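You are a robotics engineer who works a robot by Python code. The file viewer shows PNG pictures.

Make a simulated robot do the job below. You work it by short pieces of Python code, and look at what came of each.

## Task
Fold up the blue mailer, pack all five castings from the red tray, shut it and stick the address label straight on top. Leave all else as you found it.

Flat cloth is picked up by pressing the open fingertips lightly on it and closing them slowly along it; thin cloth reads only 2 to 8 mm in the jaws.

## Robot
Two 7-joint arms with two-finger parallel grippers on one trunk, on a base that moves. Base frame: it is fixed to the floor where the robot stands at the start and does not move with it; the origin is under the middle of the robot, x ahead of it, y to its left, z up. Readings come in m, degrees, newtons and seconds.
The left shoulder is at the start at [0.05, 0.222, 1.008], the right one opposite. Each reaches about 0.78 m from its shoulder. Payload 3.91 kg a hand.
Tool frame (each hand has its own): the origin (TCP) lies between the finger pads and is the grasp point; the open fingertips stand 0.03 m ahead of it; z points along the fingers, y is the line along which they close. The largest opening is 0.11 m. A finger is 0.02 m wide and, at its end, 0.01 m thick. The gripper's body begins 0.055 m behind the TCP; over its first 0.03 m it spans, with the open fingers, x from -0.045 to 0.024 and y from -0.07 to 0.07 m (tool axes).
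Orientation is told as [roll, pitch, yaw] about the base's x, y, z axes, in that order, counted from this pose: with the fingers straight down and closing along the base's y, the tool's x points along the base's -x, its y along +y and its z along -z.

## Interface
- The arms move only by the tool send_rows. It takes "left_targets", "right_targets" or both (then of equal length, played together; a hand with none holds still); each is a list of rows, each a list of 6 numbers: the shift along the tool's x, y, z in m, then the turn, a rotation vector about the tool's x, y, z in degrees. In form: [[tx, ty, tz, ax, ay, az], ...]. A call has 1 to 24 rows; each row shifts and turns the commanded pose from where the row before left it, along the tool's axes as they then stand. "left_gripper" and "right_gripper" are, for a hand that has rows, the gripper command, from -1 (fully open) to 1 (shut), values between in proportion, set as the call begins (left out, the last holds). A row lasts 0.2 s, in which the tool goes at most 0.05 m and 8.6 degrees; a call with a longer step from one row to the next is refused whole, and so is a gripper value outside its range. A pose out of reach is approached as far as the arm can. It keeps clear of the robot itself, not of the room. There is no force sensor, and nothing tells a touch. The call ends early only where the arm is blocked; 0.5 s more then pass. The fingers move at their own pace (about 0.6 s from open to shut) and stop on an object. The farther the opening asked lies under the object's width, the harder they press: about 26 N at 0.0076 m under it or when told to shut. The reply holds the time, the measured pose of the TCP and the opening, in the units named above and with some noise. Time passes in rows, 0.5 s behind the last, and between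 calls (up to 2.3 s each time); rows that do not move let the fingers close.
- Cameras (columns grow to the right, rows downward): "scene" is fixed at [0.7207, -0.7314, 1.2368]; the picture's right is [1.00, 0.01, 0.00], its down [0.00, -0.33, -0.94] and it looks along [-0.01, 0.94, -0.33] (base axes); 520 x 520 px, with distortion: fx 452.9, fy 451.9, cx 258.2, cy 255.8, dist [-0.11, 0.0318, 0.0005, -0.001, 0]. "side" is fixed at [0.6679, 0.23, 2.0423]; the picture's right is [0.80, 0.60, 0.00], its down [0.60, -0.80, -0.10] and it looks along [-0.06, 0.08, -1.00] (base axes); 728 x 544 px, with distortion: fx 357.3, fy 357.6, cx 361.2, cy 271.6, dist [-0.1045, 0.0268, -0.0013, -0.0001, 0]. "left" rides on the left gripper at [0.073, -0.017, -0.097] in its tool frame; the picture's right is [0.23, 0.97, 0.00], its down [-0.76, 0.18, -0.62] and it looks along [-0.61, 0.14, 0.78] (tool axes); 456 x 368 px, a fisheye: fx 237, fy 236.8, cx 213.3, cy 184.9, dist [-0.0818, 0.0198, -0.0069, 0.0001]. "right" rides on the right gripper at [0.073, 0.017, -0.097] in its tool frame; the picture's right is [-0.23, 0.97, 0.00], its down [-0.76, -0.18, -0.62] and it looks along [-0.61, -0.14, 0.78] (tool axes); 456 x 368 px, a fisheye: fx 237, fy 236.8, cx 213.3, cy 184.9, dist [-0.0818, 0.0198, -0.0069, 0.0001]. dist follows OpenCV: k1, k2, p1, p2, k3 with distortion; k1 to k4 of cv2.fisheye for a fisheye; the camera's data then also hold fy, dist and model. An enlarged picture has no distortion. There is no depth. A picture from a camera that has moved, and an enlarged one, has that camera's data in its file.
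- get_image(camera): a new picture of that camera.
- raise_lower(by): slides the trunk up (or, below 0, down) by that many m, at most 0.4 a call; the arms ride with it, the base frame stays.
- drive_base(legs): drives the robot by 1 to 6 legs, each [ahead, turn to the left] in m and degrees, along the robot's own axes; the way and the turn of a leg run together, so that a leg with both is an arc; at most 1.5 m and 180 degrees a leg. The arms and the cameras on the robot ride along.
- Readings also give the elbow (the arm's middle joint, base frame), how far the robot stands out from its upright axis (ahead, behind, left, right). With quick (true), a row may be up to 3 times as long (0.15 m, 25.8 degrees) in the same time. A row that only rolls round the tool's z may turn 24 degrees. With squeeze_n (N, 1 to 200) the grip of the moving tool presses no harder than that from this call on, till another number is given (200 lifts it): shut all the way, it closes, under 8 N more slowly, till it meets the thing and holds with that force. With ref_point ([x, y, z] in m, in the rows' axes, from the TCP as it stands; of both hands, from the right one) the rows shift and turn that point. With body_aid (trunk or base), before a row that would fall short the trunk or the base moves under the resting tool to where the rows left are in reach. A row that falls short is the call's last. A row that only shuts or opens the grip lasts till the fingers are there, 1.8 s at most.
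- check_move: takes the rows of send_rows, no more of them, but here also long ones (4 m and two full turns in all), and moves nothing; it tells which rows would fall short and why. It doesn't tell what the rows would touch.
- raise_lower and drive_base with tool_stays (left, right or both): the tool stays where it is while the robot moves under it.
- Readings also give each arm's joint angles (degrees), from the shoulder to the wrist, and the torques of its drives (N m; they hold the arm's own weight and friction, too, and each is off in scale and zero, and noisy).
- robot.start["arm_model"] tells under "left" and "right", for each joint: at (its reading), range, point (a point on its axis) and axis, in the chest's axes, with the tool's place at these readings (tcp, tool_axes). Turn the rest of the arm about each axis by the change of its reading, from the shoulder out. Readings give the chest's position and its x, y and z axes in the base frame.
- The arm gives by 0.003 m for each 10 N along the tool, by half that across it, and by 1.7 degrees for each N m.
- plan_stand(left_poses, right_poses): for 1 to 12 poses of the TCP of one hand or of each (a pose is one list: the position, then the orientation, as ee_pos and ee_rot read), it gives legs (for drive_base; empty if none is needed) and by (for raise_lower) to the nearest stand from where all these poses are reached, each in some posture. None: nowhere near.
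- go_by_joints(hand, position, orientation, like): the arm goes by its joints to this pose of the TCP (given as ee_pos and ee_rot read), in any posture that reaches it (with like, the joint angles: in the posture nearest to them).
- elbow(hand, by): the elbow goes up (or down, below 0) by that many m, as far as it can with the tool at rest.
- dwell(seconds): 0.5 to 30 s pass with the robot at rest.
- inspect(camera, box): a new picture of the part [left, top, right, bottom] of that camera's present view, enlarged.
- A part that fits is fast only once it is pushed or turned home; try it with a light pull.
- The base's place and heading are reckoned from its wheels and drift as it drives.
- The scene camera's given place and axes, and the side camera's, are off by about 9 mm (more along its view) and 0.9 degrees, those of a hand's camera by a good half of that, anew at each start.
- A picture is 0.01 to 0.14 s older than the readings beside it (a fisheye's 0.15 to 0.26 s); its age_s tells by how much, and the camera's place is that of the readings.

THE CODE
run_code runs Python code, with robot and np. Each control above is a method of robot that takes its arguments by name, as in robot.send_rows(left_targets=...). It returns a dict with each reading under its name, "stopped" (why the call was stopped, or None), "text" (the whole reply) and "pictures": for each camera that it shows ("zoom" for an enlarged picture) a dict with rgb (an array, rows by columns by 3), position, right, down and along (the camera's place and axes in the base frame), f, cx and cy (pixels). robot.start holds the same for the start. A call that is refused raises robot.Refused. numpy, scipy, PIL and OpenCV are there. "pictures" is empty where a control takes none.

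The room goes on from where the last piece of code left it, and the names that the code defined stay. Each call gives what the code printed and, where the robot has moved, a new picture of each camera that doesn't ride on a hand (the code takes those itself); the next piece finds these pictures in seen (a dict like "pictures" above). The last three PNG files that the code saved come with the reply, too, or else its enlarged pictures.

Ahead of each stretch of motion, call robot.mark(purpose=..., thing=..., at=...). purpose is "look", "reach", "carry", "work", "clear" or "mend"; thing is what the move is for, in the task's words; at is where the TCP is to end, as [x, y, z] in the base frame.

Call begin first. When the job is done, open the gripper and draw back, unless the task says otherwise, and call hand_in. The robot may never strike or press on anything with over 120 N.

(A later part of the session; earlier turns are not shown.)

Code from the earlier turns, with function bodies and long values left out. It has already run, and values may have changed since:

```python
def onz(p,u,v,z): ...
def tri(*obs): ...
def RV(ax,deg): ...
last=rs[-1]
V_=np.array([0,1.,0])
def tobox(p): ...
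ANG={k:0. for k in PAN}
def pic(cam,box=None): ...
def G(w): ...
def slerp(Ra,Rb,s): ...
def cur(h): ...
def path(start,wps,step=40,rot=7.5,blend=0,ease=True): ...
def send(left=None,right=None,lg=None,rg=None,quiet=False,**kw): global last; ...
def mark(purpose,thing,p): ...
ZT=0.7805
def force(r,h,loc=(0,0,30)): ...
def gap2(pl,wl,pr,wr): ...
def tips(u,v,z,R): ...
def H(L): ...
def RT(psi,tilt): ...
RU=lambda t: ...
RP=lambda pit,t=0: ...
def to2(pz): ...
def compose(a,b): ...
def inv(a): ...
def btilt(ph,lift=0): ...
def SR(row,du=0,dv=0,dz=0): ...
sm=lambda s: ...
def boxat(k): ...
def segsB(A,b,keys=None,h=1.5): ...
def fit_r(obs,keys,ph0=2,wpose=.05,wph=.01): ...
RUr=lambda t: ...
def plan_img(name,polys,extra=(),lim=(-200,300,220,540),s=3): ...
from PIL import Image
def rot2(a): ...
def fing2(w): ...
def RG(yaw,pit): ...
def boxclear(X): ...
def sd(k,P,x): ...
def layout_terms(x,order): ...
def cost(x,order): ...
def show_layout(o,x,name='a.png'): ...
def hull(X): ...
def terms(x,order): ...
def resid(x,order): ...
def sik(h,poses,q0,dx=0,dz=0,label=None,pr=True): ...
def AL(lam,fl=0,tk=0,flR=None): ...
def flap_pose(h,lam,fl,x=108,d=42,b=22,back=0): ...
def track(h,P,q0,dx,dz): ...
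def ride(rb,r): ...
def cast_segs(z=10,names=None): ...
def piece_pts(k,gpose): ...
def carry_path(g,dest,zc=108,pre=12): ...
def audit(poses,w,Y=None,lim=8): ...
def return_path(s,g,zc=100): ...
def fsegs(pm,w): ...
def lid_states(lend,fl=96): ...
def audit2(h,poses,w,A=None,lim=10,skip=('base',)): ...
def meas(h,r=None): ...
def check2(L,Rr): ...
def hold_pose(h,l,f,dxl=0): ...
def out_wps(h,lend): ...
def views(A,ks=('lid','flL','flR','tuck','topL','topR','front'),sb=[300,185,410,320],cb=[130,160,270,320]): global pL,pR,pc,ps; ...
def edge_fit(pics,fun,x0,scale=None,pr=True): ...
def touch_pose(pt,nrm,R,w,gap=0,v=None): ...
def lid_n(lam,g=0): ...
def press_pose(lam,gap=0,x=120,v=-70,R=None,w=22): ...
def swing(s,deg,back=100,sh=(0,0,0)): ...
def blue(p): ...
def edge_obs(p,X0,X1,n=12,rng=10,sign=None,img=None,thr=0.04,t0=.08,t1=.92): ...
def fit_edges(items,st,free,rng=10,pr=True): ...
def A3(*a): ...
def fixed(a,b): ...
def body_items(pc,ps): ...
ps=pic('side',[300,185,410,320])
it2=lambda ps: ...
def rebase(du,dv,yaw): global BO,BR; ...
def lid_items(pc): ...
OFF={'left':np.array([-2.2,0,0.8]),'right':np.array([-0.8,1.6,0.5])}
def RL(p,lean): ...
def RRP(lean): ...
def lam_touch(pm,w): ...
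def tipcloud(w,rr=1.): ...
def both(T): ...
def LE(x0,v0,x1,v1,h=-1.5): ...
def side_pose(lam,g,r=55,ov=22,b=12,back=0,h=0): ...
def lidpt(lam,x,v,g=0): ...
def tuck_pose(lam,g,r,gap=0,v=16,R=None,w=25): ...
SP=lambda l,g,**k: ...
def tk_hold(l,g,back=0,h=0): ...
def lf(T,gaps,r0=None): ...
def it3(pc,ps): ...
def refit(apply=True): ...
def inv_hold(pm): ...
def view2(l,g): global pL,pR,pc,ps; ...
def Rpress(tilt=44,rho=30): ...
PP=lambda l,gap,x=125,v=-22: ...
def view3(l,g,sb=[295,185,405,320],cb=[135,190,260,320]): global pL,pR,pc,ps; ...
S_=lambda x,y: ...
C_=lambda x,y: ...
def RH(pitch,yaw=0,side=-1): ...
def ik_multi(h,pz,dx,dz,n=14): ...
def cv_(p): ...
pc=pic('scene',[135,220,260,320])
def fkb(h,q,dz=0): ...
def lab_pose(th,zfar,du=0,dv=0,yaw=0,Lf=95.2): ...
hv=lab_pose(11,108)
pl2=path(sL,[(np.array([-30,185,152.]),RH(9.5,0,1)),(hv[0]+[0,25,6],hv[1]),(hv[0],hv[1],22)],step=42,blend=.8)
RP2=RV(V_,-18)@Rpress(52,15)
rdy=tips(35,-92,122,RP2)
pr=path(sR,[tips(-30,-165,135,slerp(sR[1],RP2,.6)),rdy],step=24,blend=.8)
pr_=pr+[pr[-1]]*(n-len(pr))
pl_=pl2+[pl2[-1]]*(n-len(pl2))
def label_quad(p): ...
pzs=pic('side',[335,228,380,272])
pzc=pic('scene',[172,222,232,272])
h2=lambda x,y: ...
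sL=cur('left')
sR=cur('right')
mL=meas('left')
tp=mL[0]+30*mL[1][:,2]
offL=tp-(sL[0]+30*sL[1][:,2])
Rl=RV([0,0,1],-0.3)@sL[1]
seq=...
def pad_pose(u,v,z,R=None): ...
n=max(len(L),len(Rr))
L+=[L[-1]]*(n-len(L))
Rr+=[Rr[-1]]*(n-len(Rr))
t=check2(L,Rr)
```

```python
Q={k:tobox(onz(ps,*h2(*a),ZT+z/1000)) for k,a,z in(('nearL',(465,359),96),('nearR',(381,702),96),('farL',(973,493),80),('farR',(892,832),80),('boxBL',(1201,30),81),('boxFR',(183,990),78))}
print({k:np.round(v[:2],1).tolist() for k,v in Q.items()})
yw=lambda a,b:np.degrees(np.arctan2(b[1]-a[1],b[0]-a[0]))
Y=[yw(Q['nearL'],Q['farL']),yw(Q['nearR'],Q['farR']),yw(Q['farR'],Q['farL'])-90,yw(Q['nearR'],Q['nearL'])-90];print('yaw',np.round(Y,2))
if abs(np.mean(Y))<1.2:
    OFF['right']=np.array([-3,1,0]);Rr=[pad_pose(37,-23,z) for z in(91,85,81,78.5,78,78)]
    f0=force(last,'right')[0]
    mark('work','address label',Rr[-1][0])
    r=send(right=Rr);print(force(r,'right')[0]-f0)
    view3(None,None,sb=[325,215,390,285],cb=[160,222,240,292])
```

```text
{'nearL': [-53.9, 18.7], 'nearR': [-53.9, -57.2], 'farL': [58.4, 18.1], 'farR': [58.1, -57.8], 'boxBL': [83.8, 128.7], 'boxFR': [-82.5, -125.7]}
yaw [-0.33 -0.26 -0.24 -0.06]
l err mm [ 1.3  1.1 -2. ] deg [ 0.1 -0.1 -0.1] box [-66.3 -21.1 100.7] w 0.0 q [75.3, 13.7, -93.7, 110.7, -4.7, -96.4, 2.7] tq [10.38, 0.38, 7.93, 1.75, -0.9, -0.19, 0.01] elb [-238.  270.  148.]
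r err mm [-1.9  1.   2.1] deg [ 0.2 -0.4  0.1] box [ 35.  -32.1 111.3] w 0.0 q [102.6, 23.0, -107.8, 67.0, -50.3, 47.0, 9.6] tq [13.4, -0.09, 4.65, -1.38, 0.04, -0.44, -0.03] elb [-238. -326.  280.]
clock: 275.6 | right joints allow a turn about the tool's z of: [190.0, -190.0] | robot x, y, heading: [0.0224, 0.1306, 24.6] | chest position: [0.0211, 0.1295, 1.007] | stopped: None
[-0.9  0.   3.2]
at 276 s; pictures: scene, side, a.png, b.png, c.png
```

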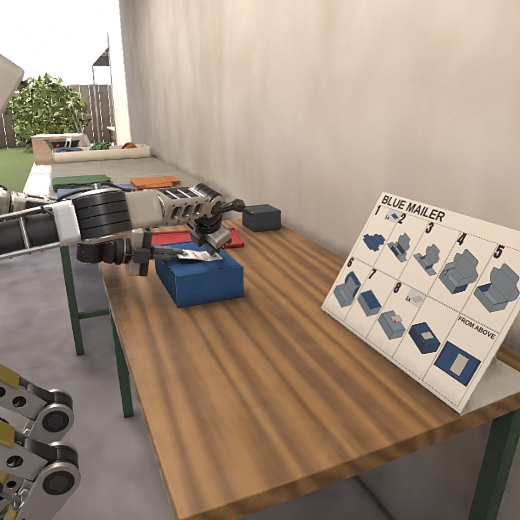

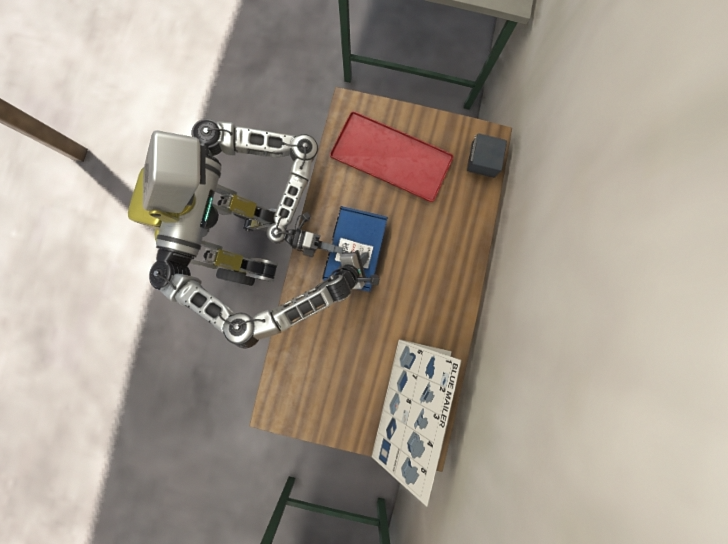

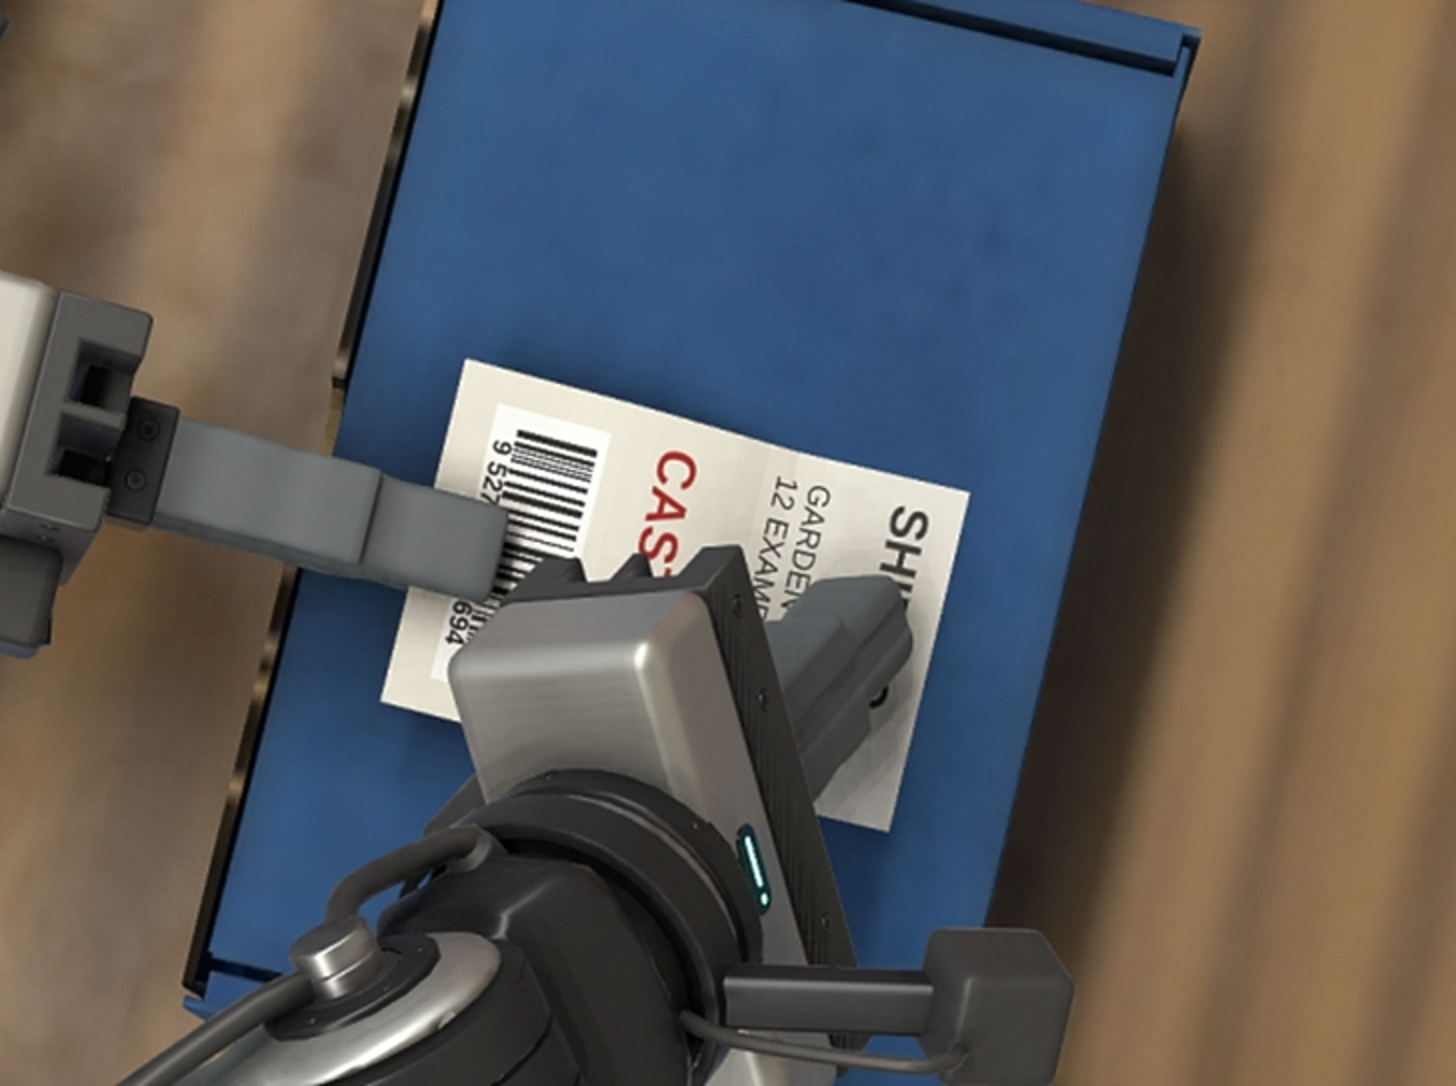

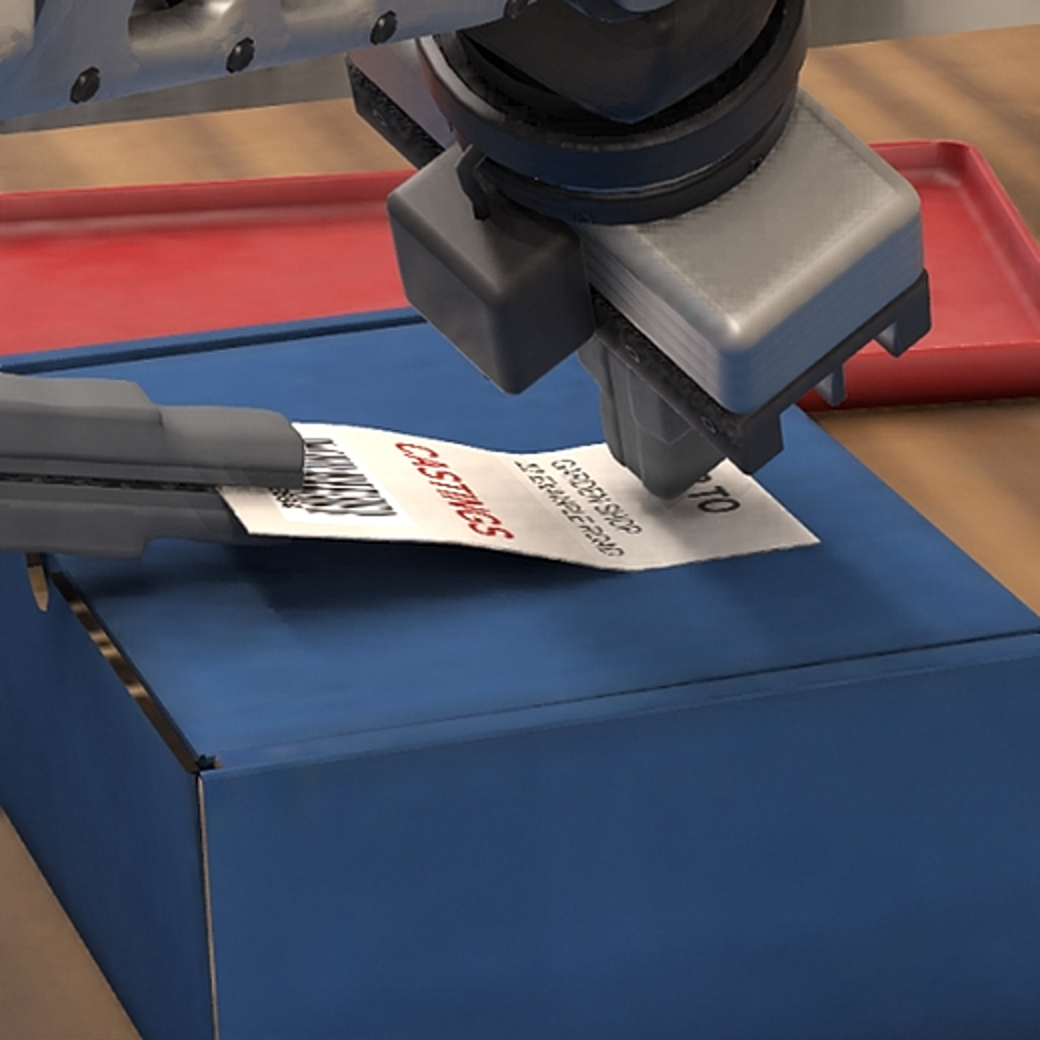

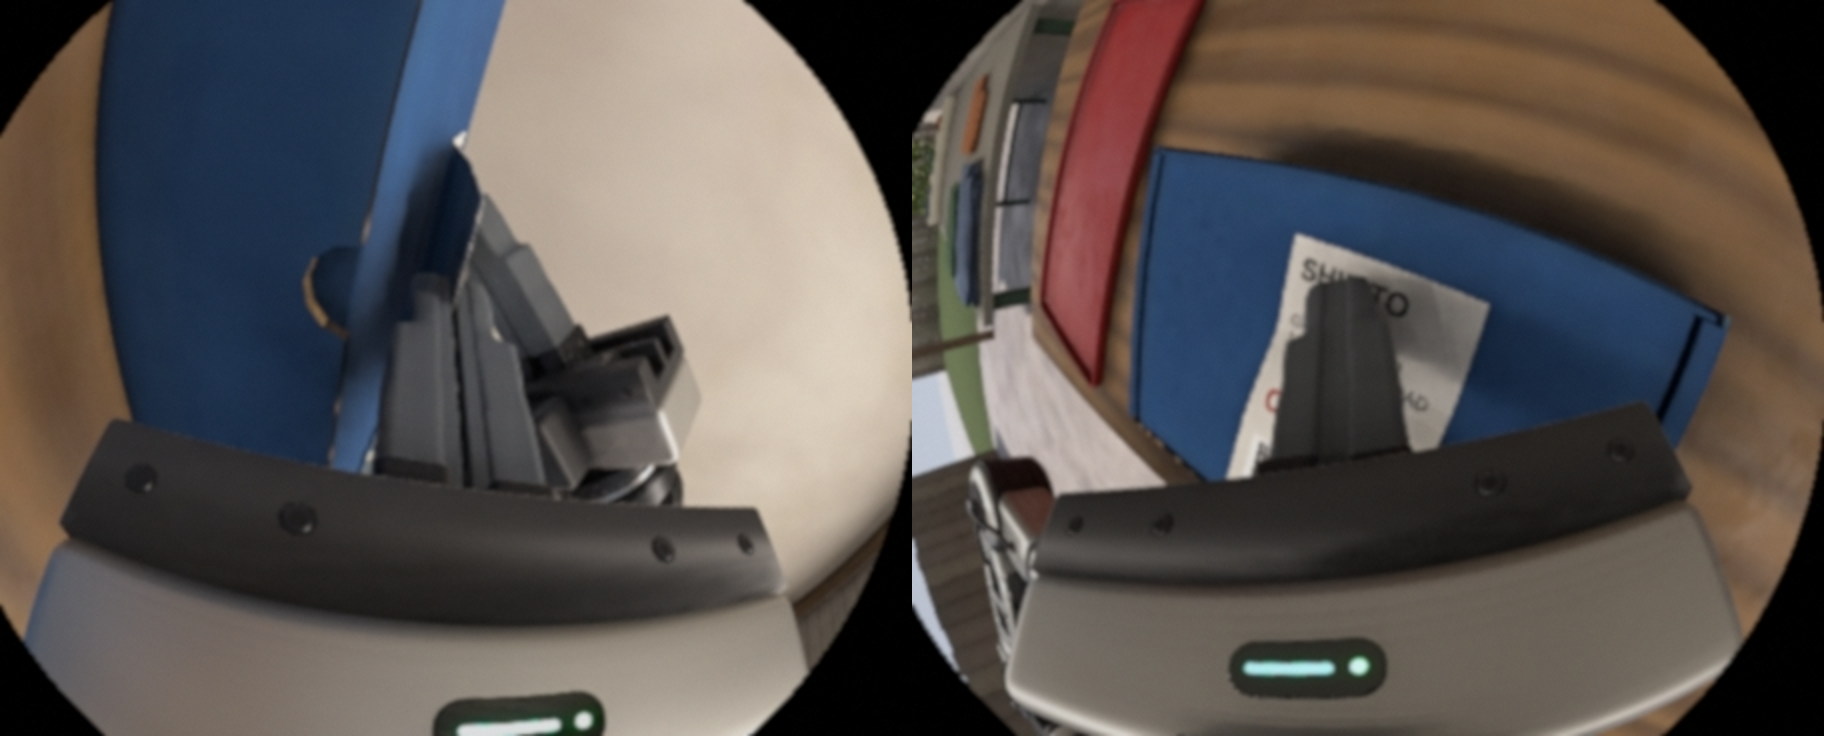

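```python
sL=cur('left');sR=cur('right')
L=[(sL[0]+[0,0,2],sL[1])]*2+path((sL[0]+[0,0,2],sL[1]),[(sL[0]+[-26,0,3],sL[1],11),(sL[0]+[-48,25,16],sL[1],26),(sL[0]+[-62,125,50],RV([0,0,1],-12)@sL[1],34)],blend=.6)
Rr=[pad_pose(37,-23,76.8)]
t=check2(L,Rr*len(L));sik('left',L[-6::2]+[L[-1]],last['left_joint angles'])
if 'every row' in t:
    mark('clear','address label',L[-1][0])
    r=send(left=L,right=Rr,lg=G(7));print(force(r,'right')[0]-f0)
    view3(None,None,sb=[325,215,390,285],cb=[160,222,240,292])
```

```text
every row is in reach
  0 [  75.   15.  -94.  119.   -5. -104.    2.] 0.0 [-238.  274.  151.]
  1 [  77.   27.  -93.  132.   -3. -100.    1.] 0.0 [-254.  334.  165.]
  2 [ 80.  46. -91. 142.   0. -84.  -1.] 0.0 [-304.  416.  188.]
  3 [ 81.  49. -91. 142.   1. -80.  -2.] 5.2 [-316.  429.  193.]
l err mm [-0.   0.2 -1.9] deg [ 0.1 -0.1  0. ] box [-129.6  103.   150.8] w 0.0061 q [80.6, 50.2, -91.7, 143.2, 0.2, -80.5, -1.4] tq [8.23, 1.06, 6.77, 0.4, -0.88, -0.21, 0.03] elb [-320.  431.  194.]
r err mm [-1.8  0.9  3. ] deg [ 0.3 -0.3 -0.1] box [ 35.1 -32.3 111. ] w 0.0 q [102.4, 23.1, -107.8, 67.1, -50.4, 46.6, 9.5] tq [12.88, -0.28, 4.04, -1.4, -0.04, -0.16, -0.04] elb [-238. -327.  283.]
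clock: 278.4 | left joints allow a turn about the tool's z of: [220.0, -260.0] | right joints allow a turn about the tool's z of: [190.0, -190.0] | robot x, y, heading: [0.0224, 0.1305, 24.6] | chest position: [0.0203, 0.1293, 1.009] | stopped: None
[-0.3  0.4  4.3]
at 278 s; pictures: scene, side, a.png, b.png, c.png
```

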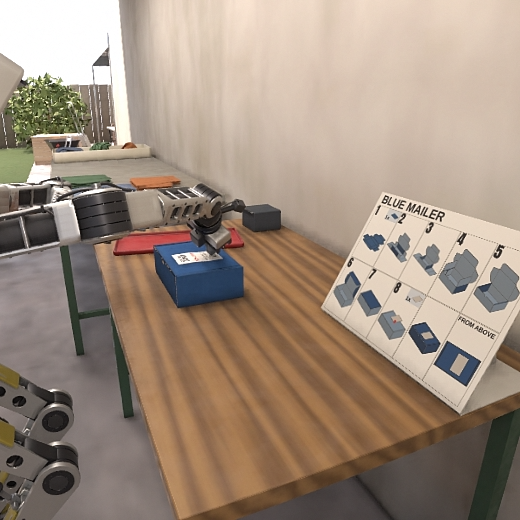

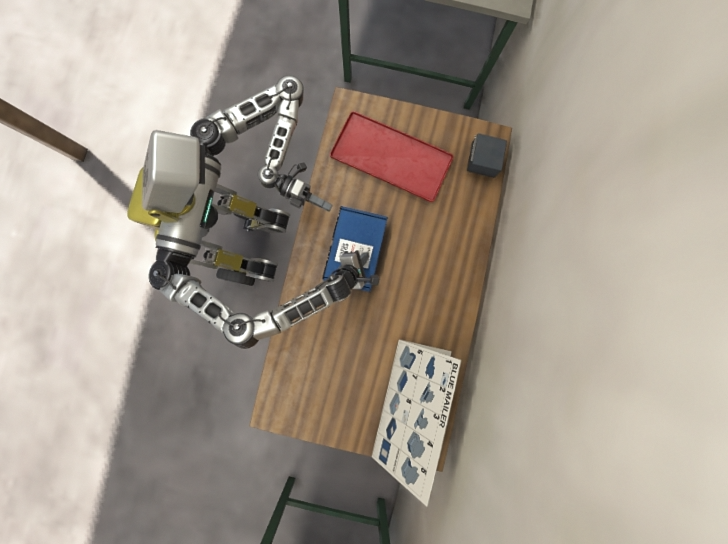

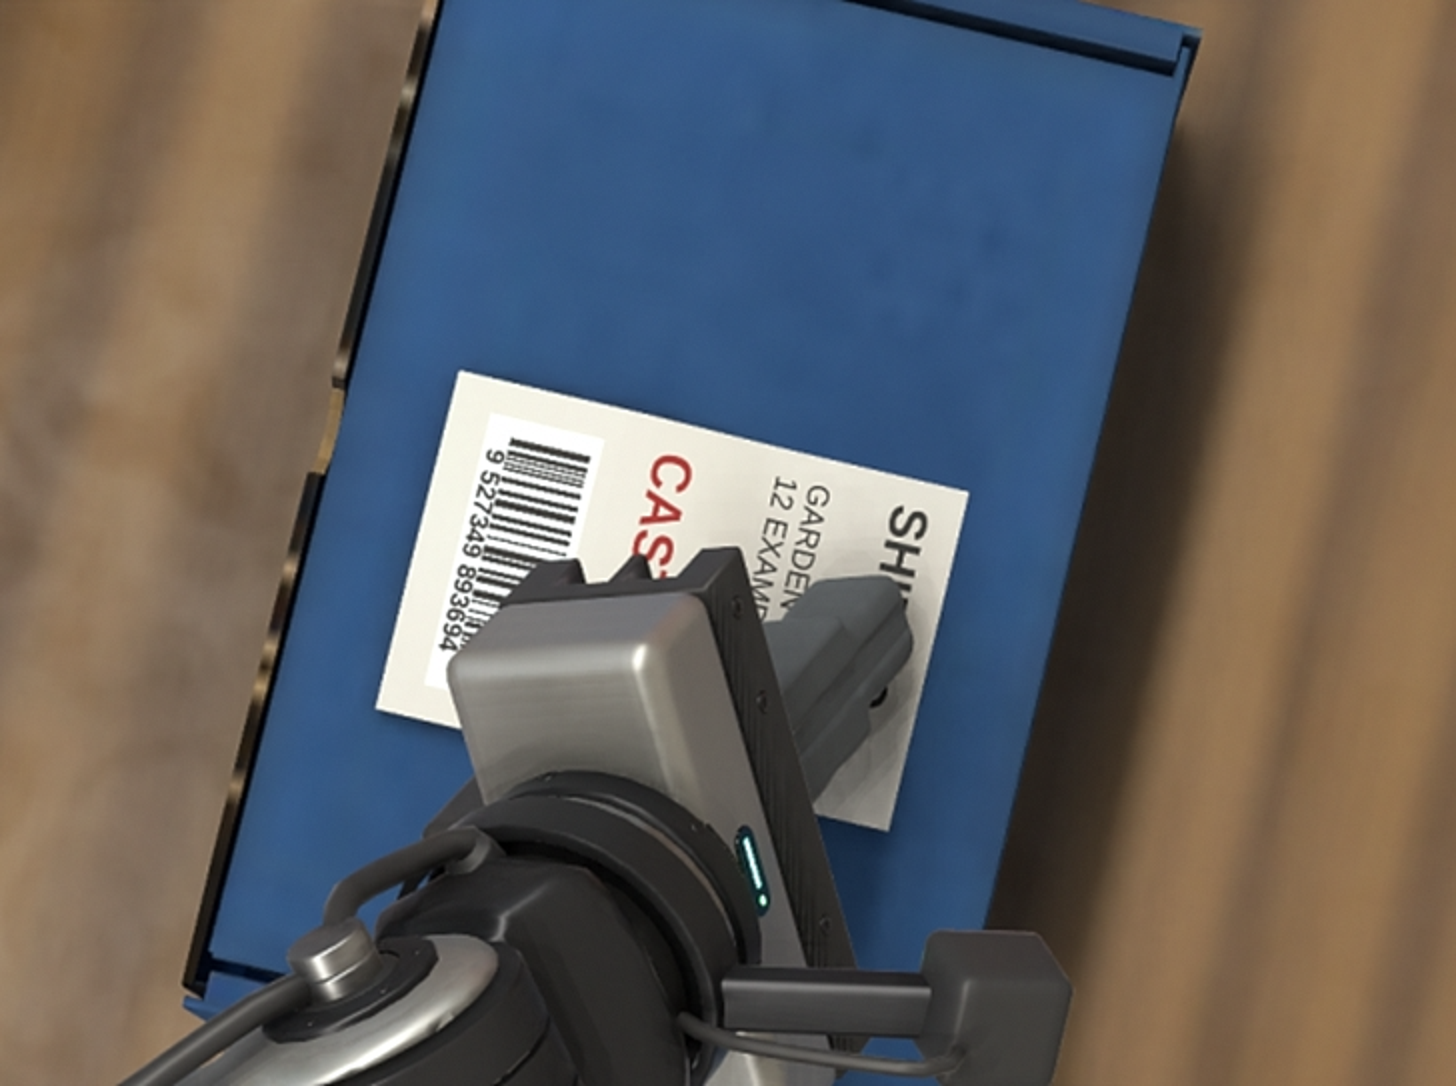

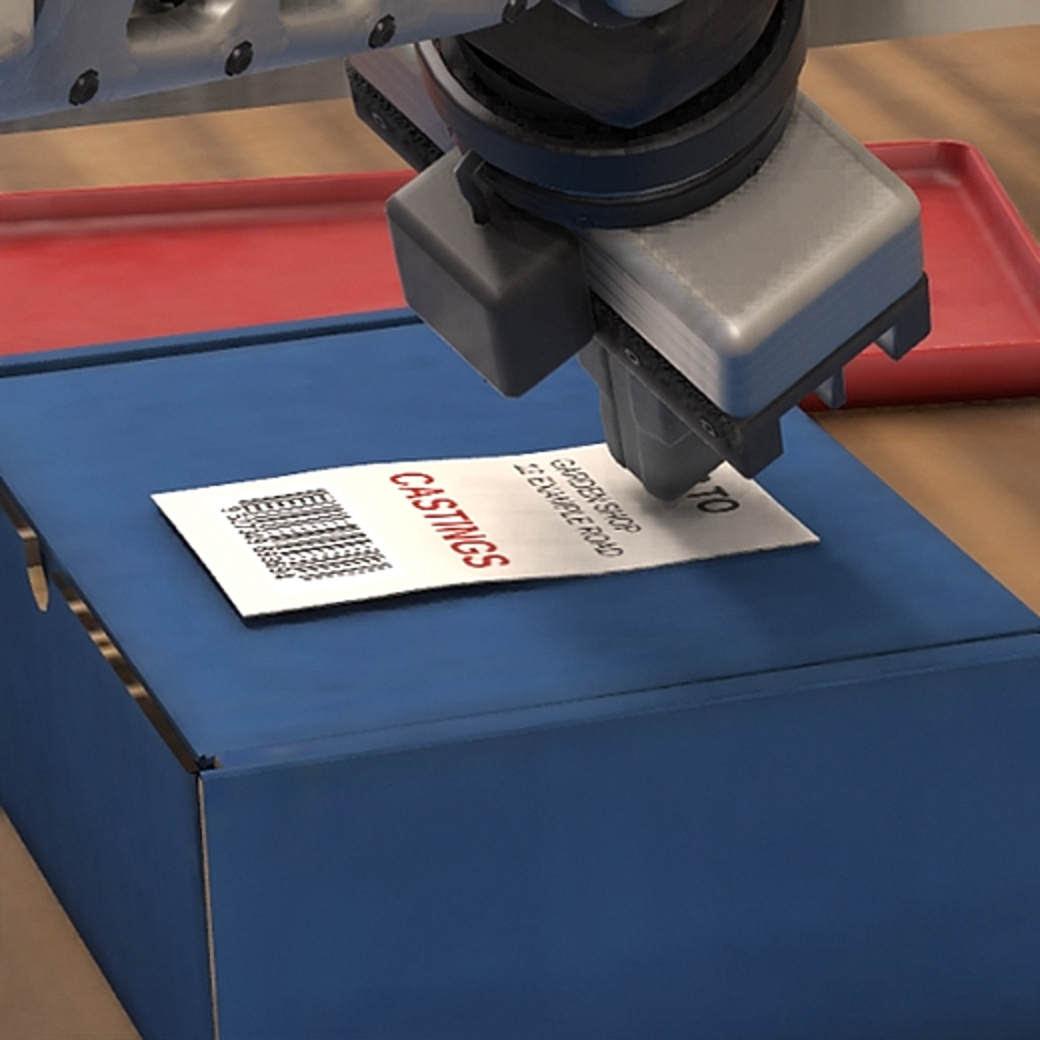

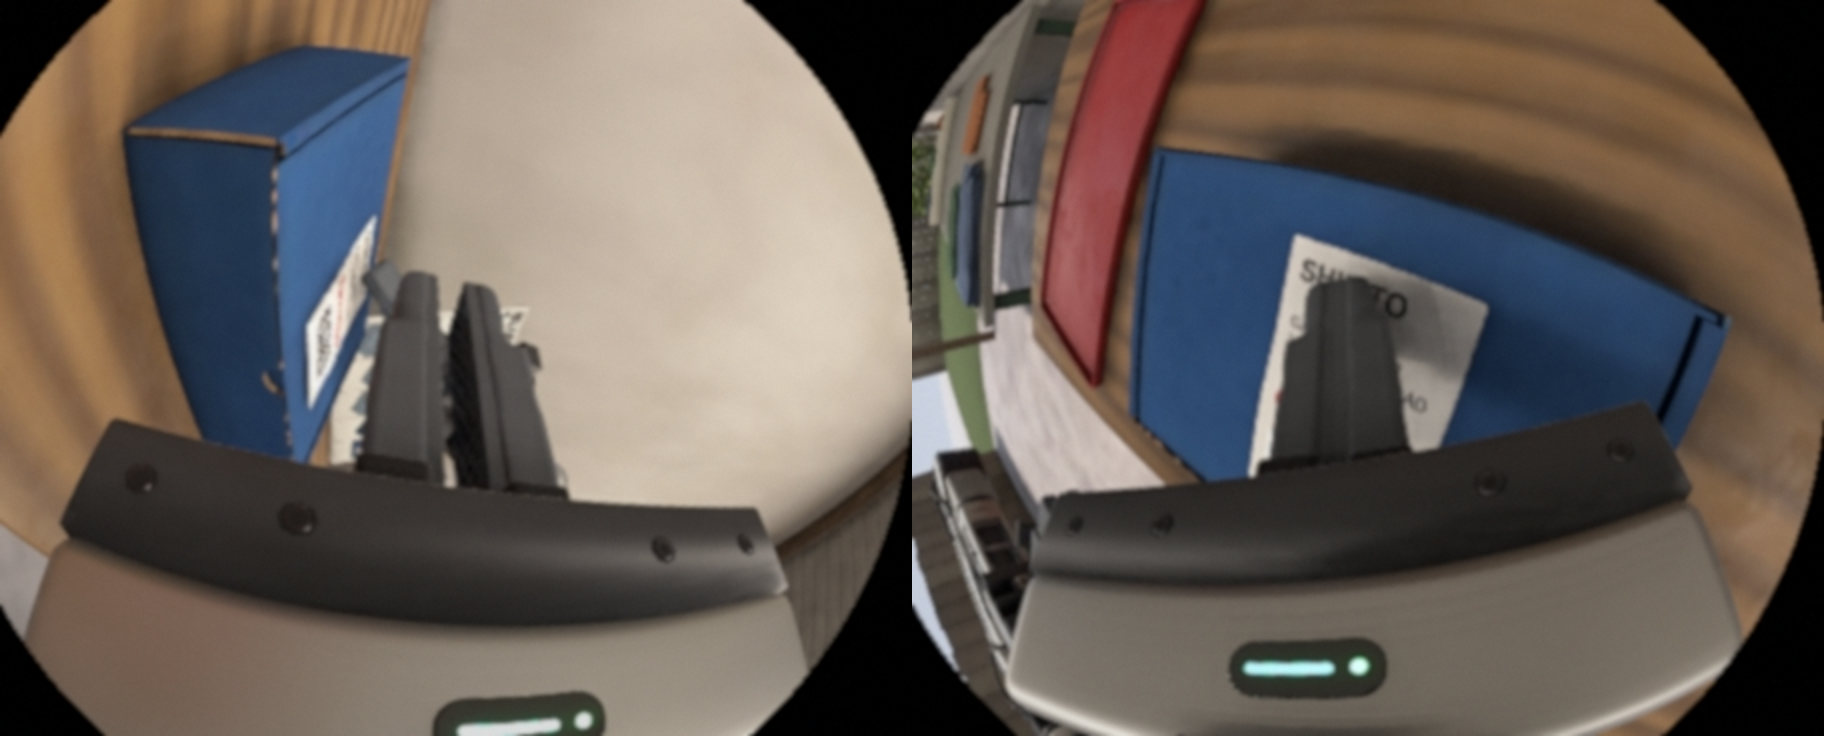

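```python
us=[35,29,21,12,4,-2,-7,-14,-23,-31,-37,-41,-44,-45]
Rr=[pad_pose(u,-22,76.6) for u in us]
t=check2([cur('left')]*len(Rr),Rr);print(gap2(cur('left'),7,Rr[-1],0))
if 'every row' in t:
    mark('work','address label',Rr[-1][0])
    r=send(right=Rr);print(force(r,'right')[0]-f0,lam_touch(meas('right'),0))
    view3(None,None,sb=[325,215,390,285],cb=[160,222,240,292])
```

```text
every row is in reach
116
l err mm [-0.4  0.2 -0.6] deg [ 0.1 -0.1  0. ] box [-130.   103.1  152.1] w 0.0061 q [80.6, 50.1, -91.7, 143.2, 0.3, -80.6, -1.4] tq [8.24, 1.35, 6.86, 0.83, -0.84, -0.12, 0.02] elb [-317.  431.  192.]
r err mm [-1.5 -0.4 -0.1] deg [-0.  -0.2 -0.2] box [-46.7 -32.6 107.7] w 0.0 q [112.4, 31.3, -117.0, 93.5, -56.6, 34.9, 25.5] tq [12.13, -1.15, 5.45, -1.16, 0.25, -0.35, 0.01] elb [-264. -364.  320.]
clock: 281.6 | right joints allow a turn about the tool's z of: [190.0, -200.0] | robot x, y, heading: [0.0224, 0.1305, 24.6] | chest position: [0.0206, 0.1294, 1.0085] | stopped: None
[ 1.3 -0.7  2.2] [ -1.9 125.6]
at 282 s; pictures: scene, side, a.png, b.png, c.png
```

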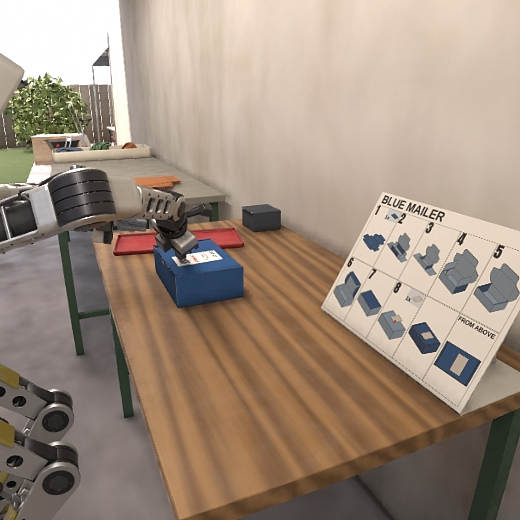

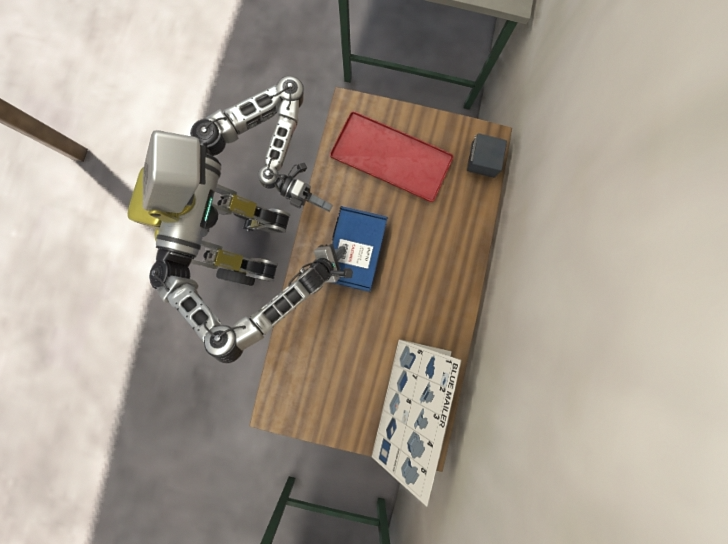

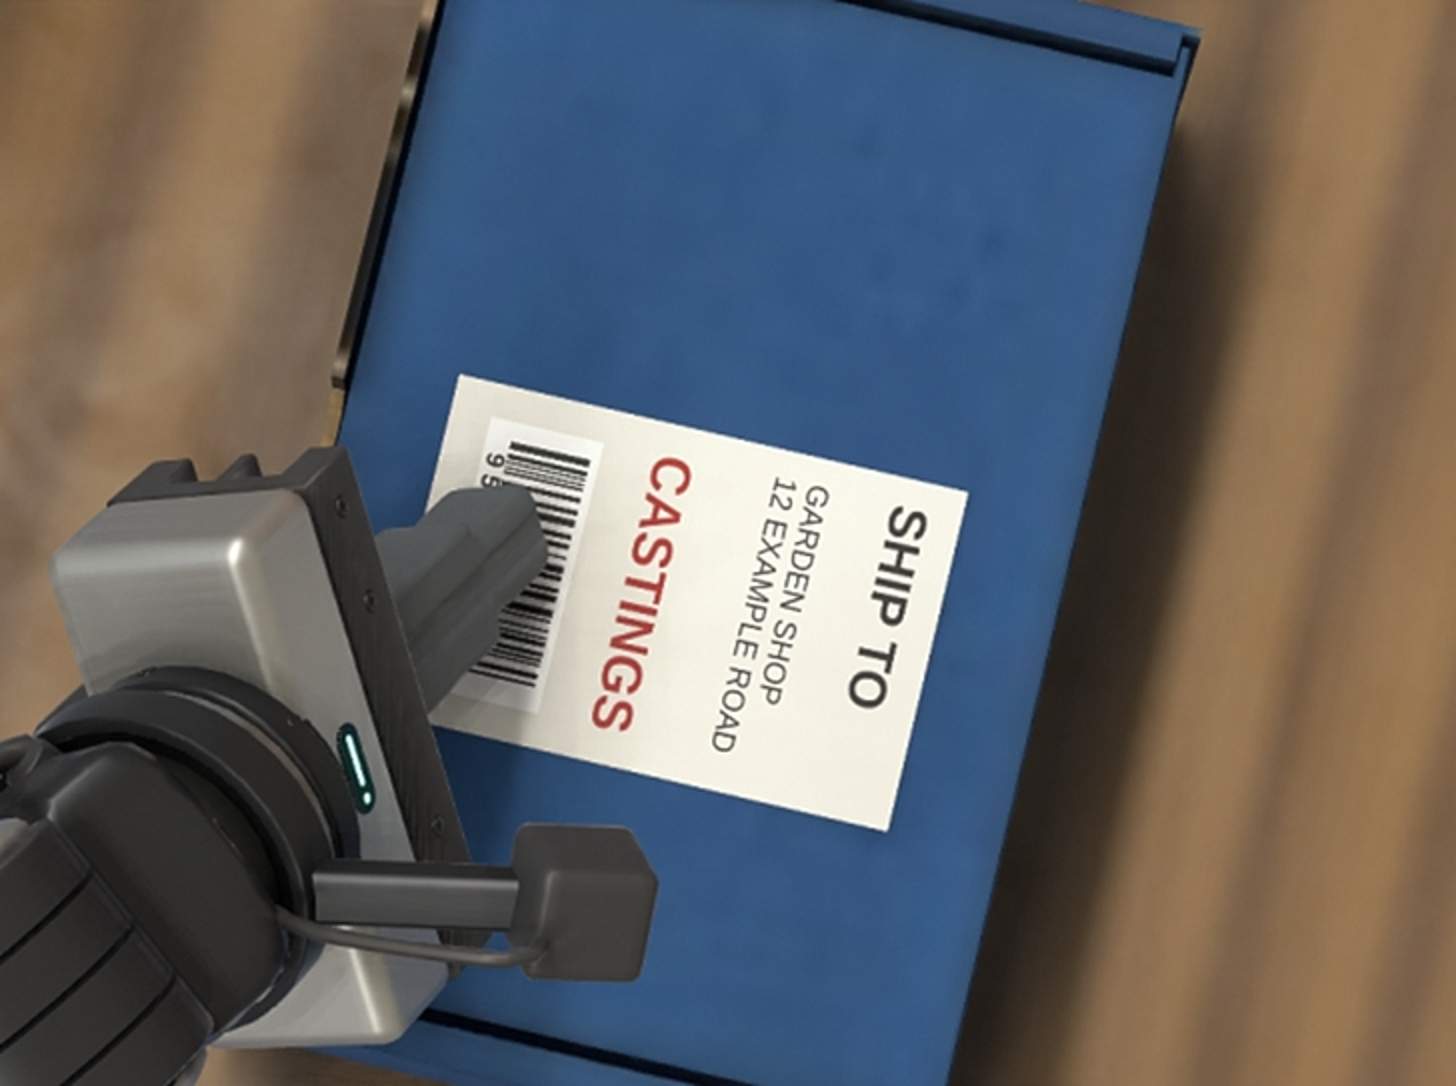

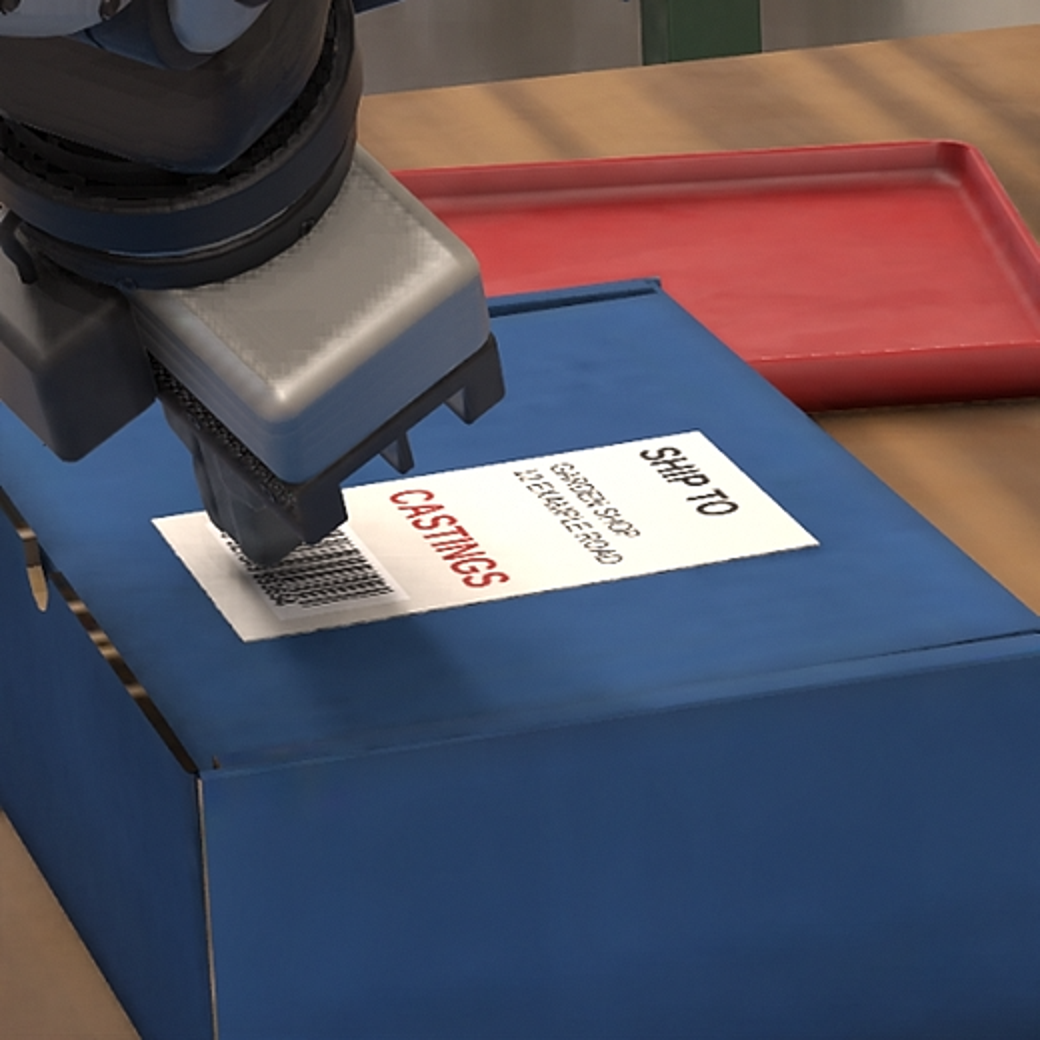

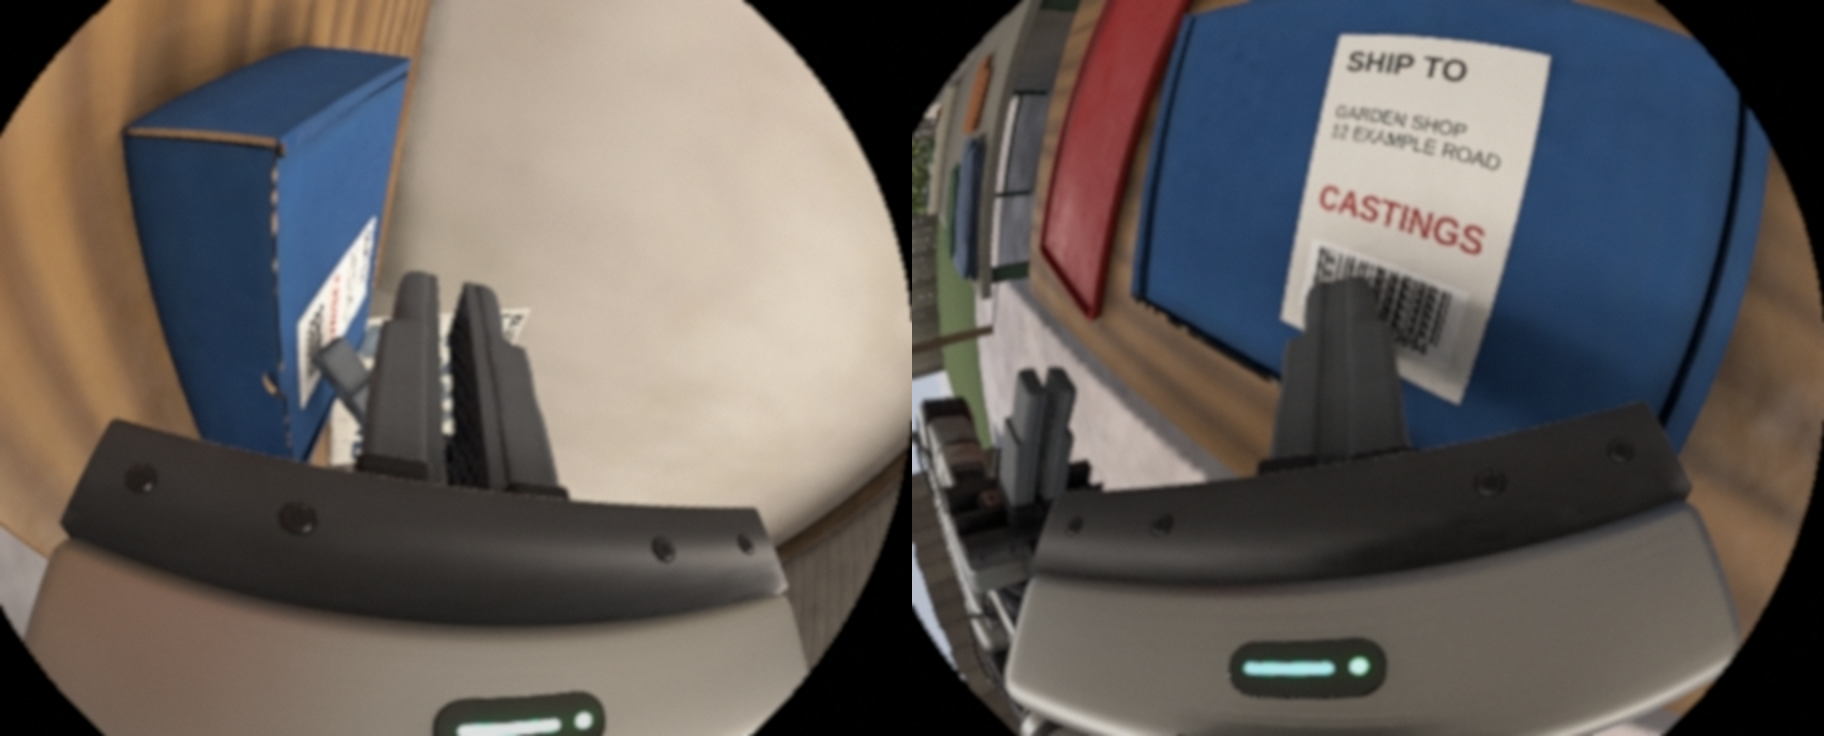

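```python
ztop=lambda u:81.1-(82-u)*np.tan(np.radians(1.6))
r=send(right=[pad_pose(-43,-22,75),pad_pose(-41,-22,73.6),pad_pose(-40,-22,73.4)],quiet=True);print(force(r,'right')[0]-f0,lam_touch(meas('right'),0),np.round(meas('right')[0]-cur('right')[0],1))
lt=lam_touch(meas('right'),0)[0]
if lt>-2.8:
    Rr=[pad_pose(u,-22,ztop(u)-4.4) for u in(-37,-29,-18,-8,-1,5,14,25,34,39,40)]
    r=send(right=Rr);print(force(r,'right')[0]-f0,lam_touch(meas('right'),0))
view3(None,None,sb=[325,215,390,285],cb=[160,222,240,292])
```

```text
[-4.5 -0.5  5.7] [ -1.9 124.2] [-4.9  1.   3.1]
l err mm [-0.8  0.2 -0.2] deg [ 0.1 -0.1  0. ] box [-130.3  103.   152.5] w 0.0061 q [80.6, 50.1, -91.7, 143.2, 0.3, -80.6, -1.4] tq [8.17, 1.96, 6.85, 0.84, -0.86, -0.11, 0.03] elb [-317.  431.  192.]
r err mm [-1.9  1.3  0.7] deg [0.  0.2 0.2] box [ 38.  -30.8 107.4] w 0.0 q [102.2, 22.1, -108.1, 65.8, -49.7, 47.2, 9.2] tq [13.73, -0.59, 5.04, -2.5, -0.08, -0.83, -0.13] elb [-237. -325.  282.]
clock: 285.2 | right joints allow a turn about the tool's z of: [190.0, -190.0] | robot x, y, heading: [0.0237, 0.1291, 24.5] | chest position: [0.0203, 0.1292, 1.0085] | stopped: None
[-3.1 -1.1  3.4] [-6.2 41.2]
at 285 s; pictures: scene, side, a.png, b.png, c.png
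```

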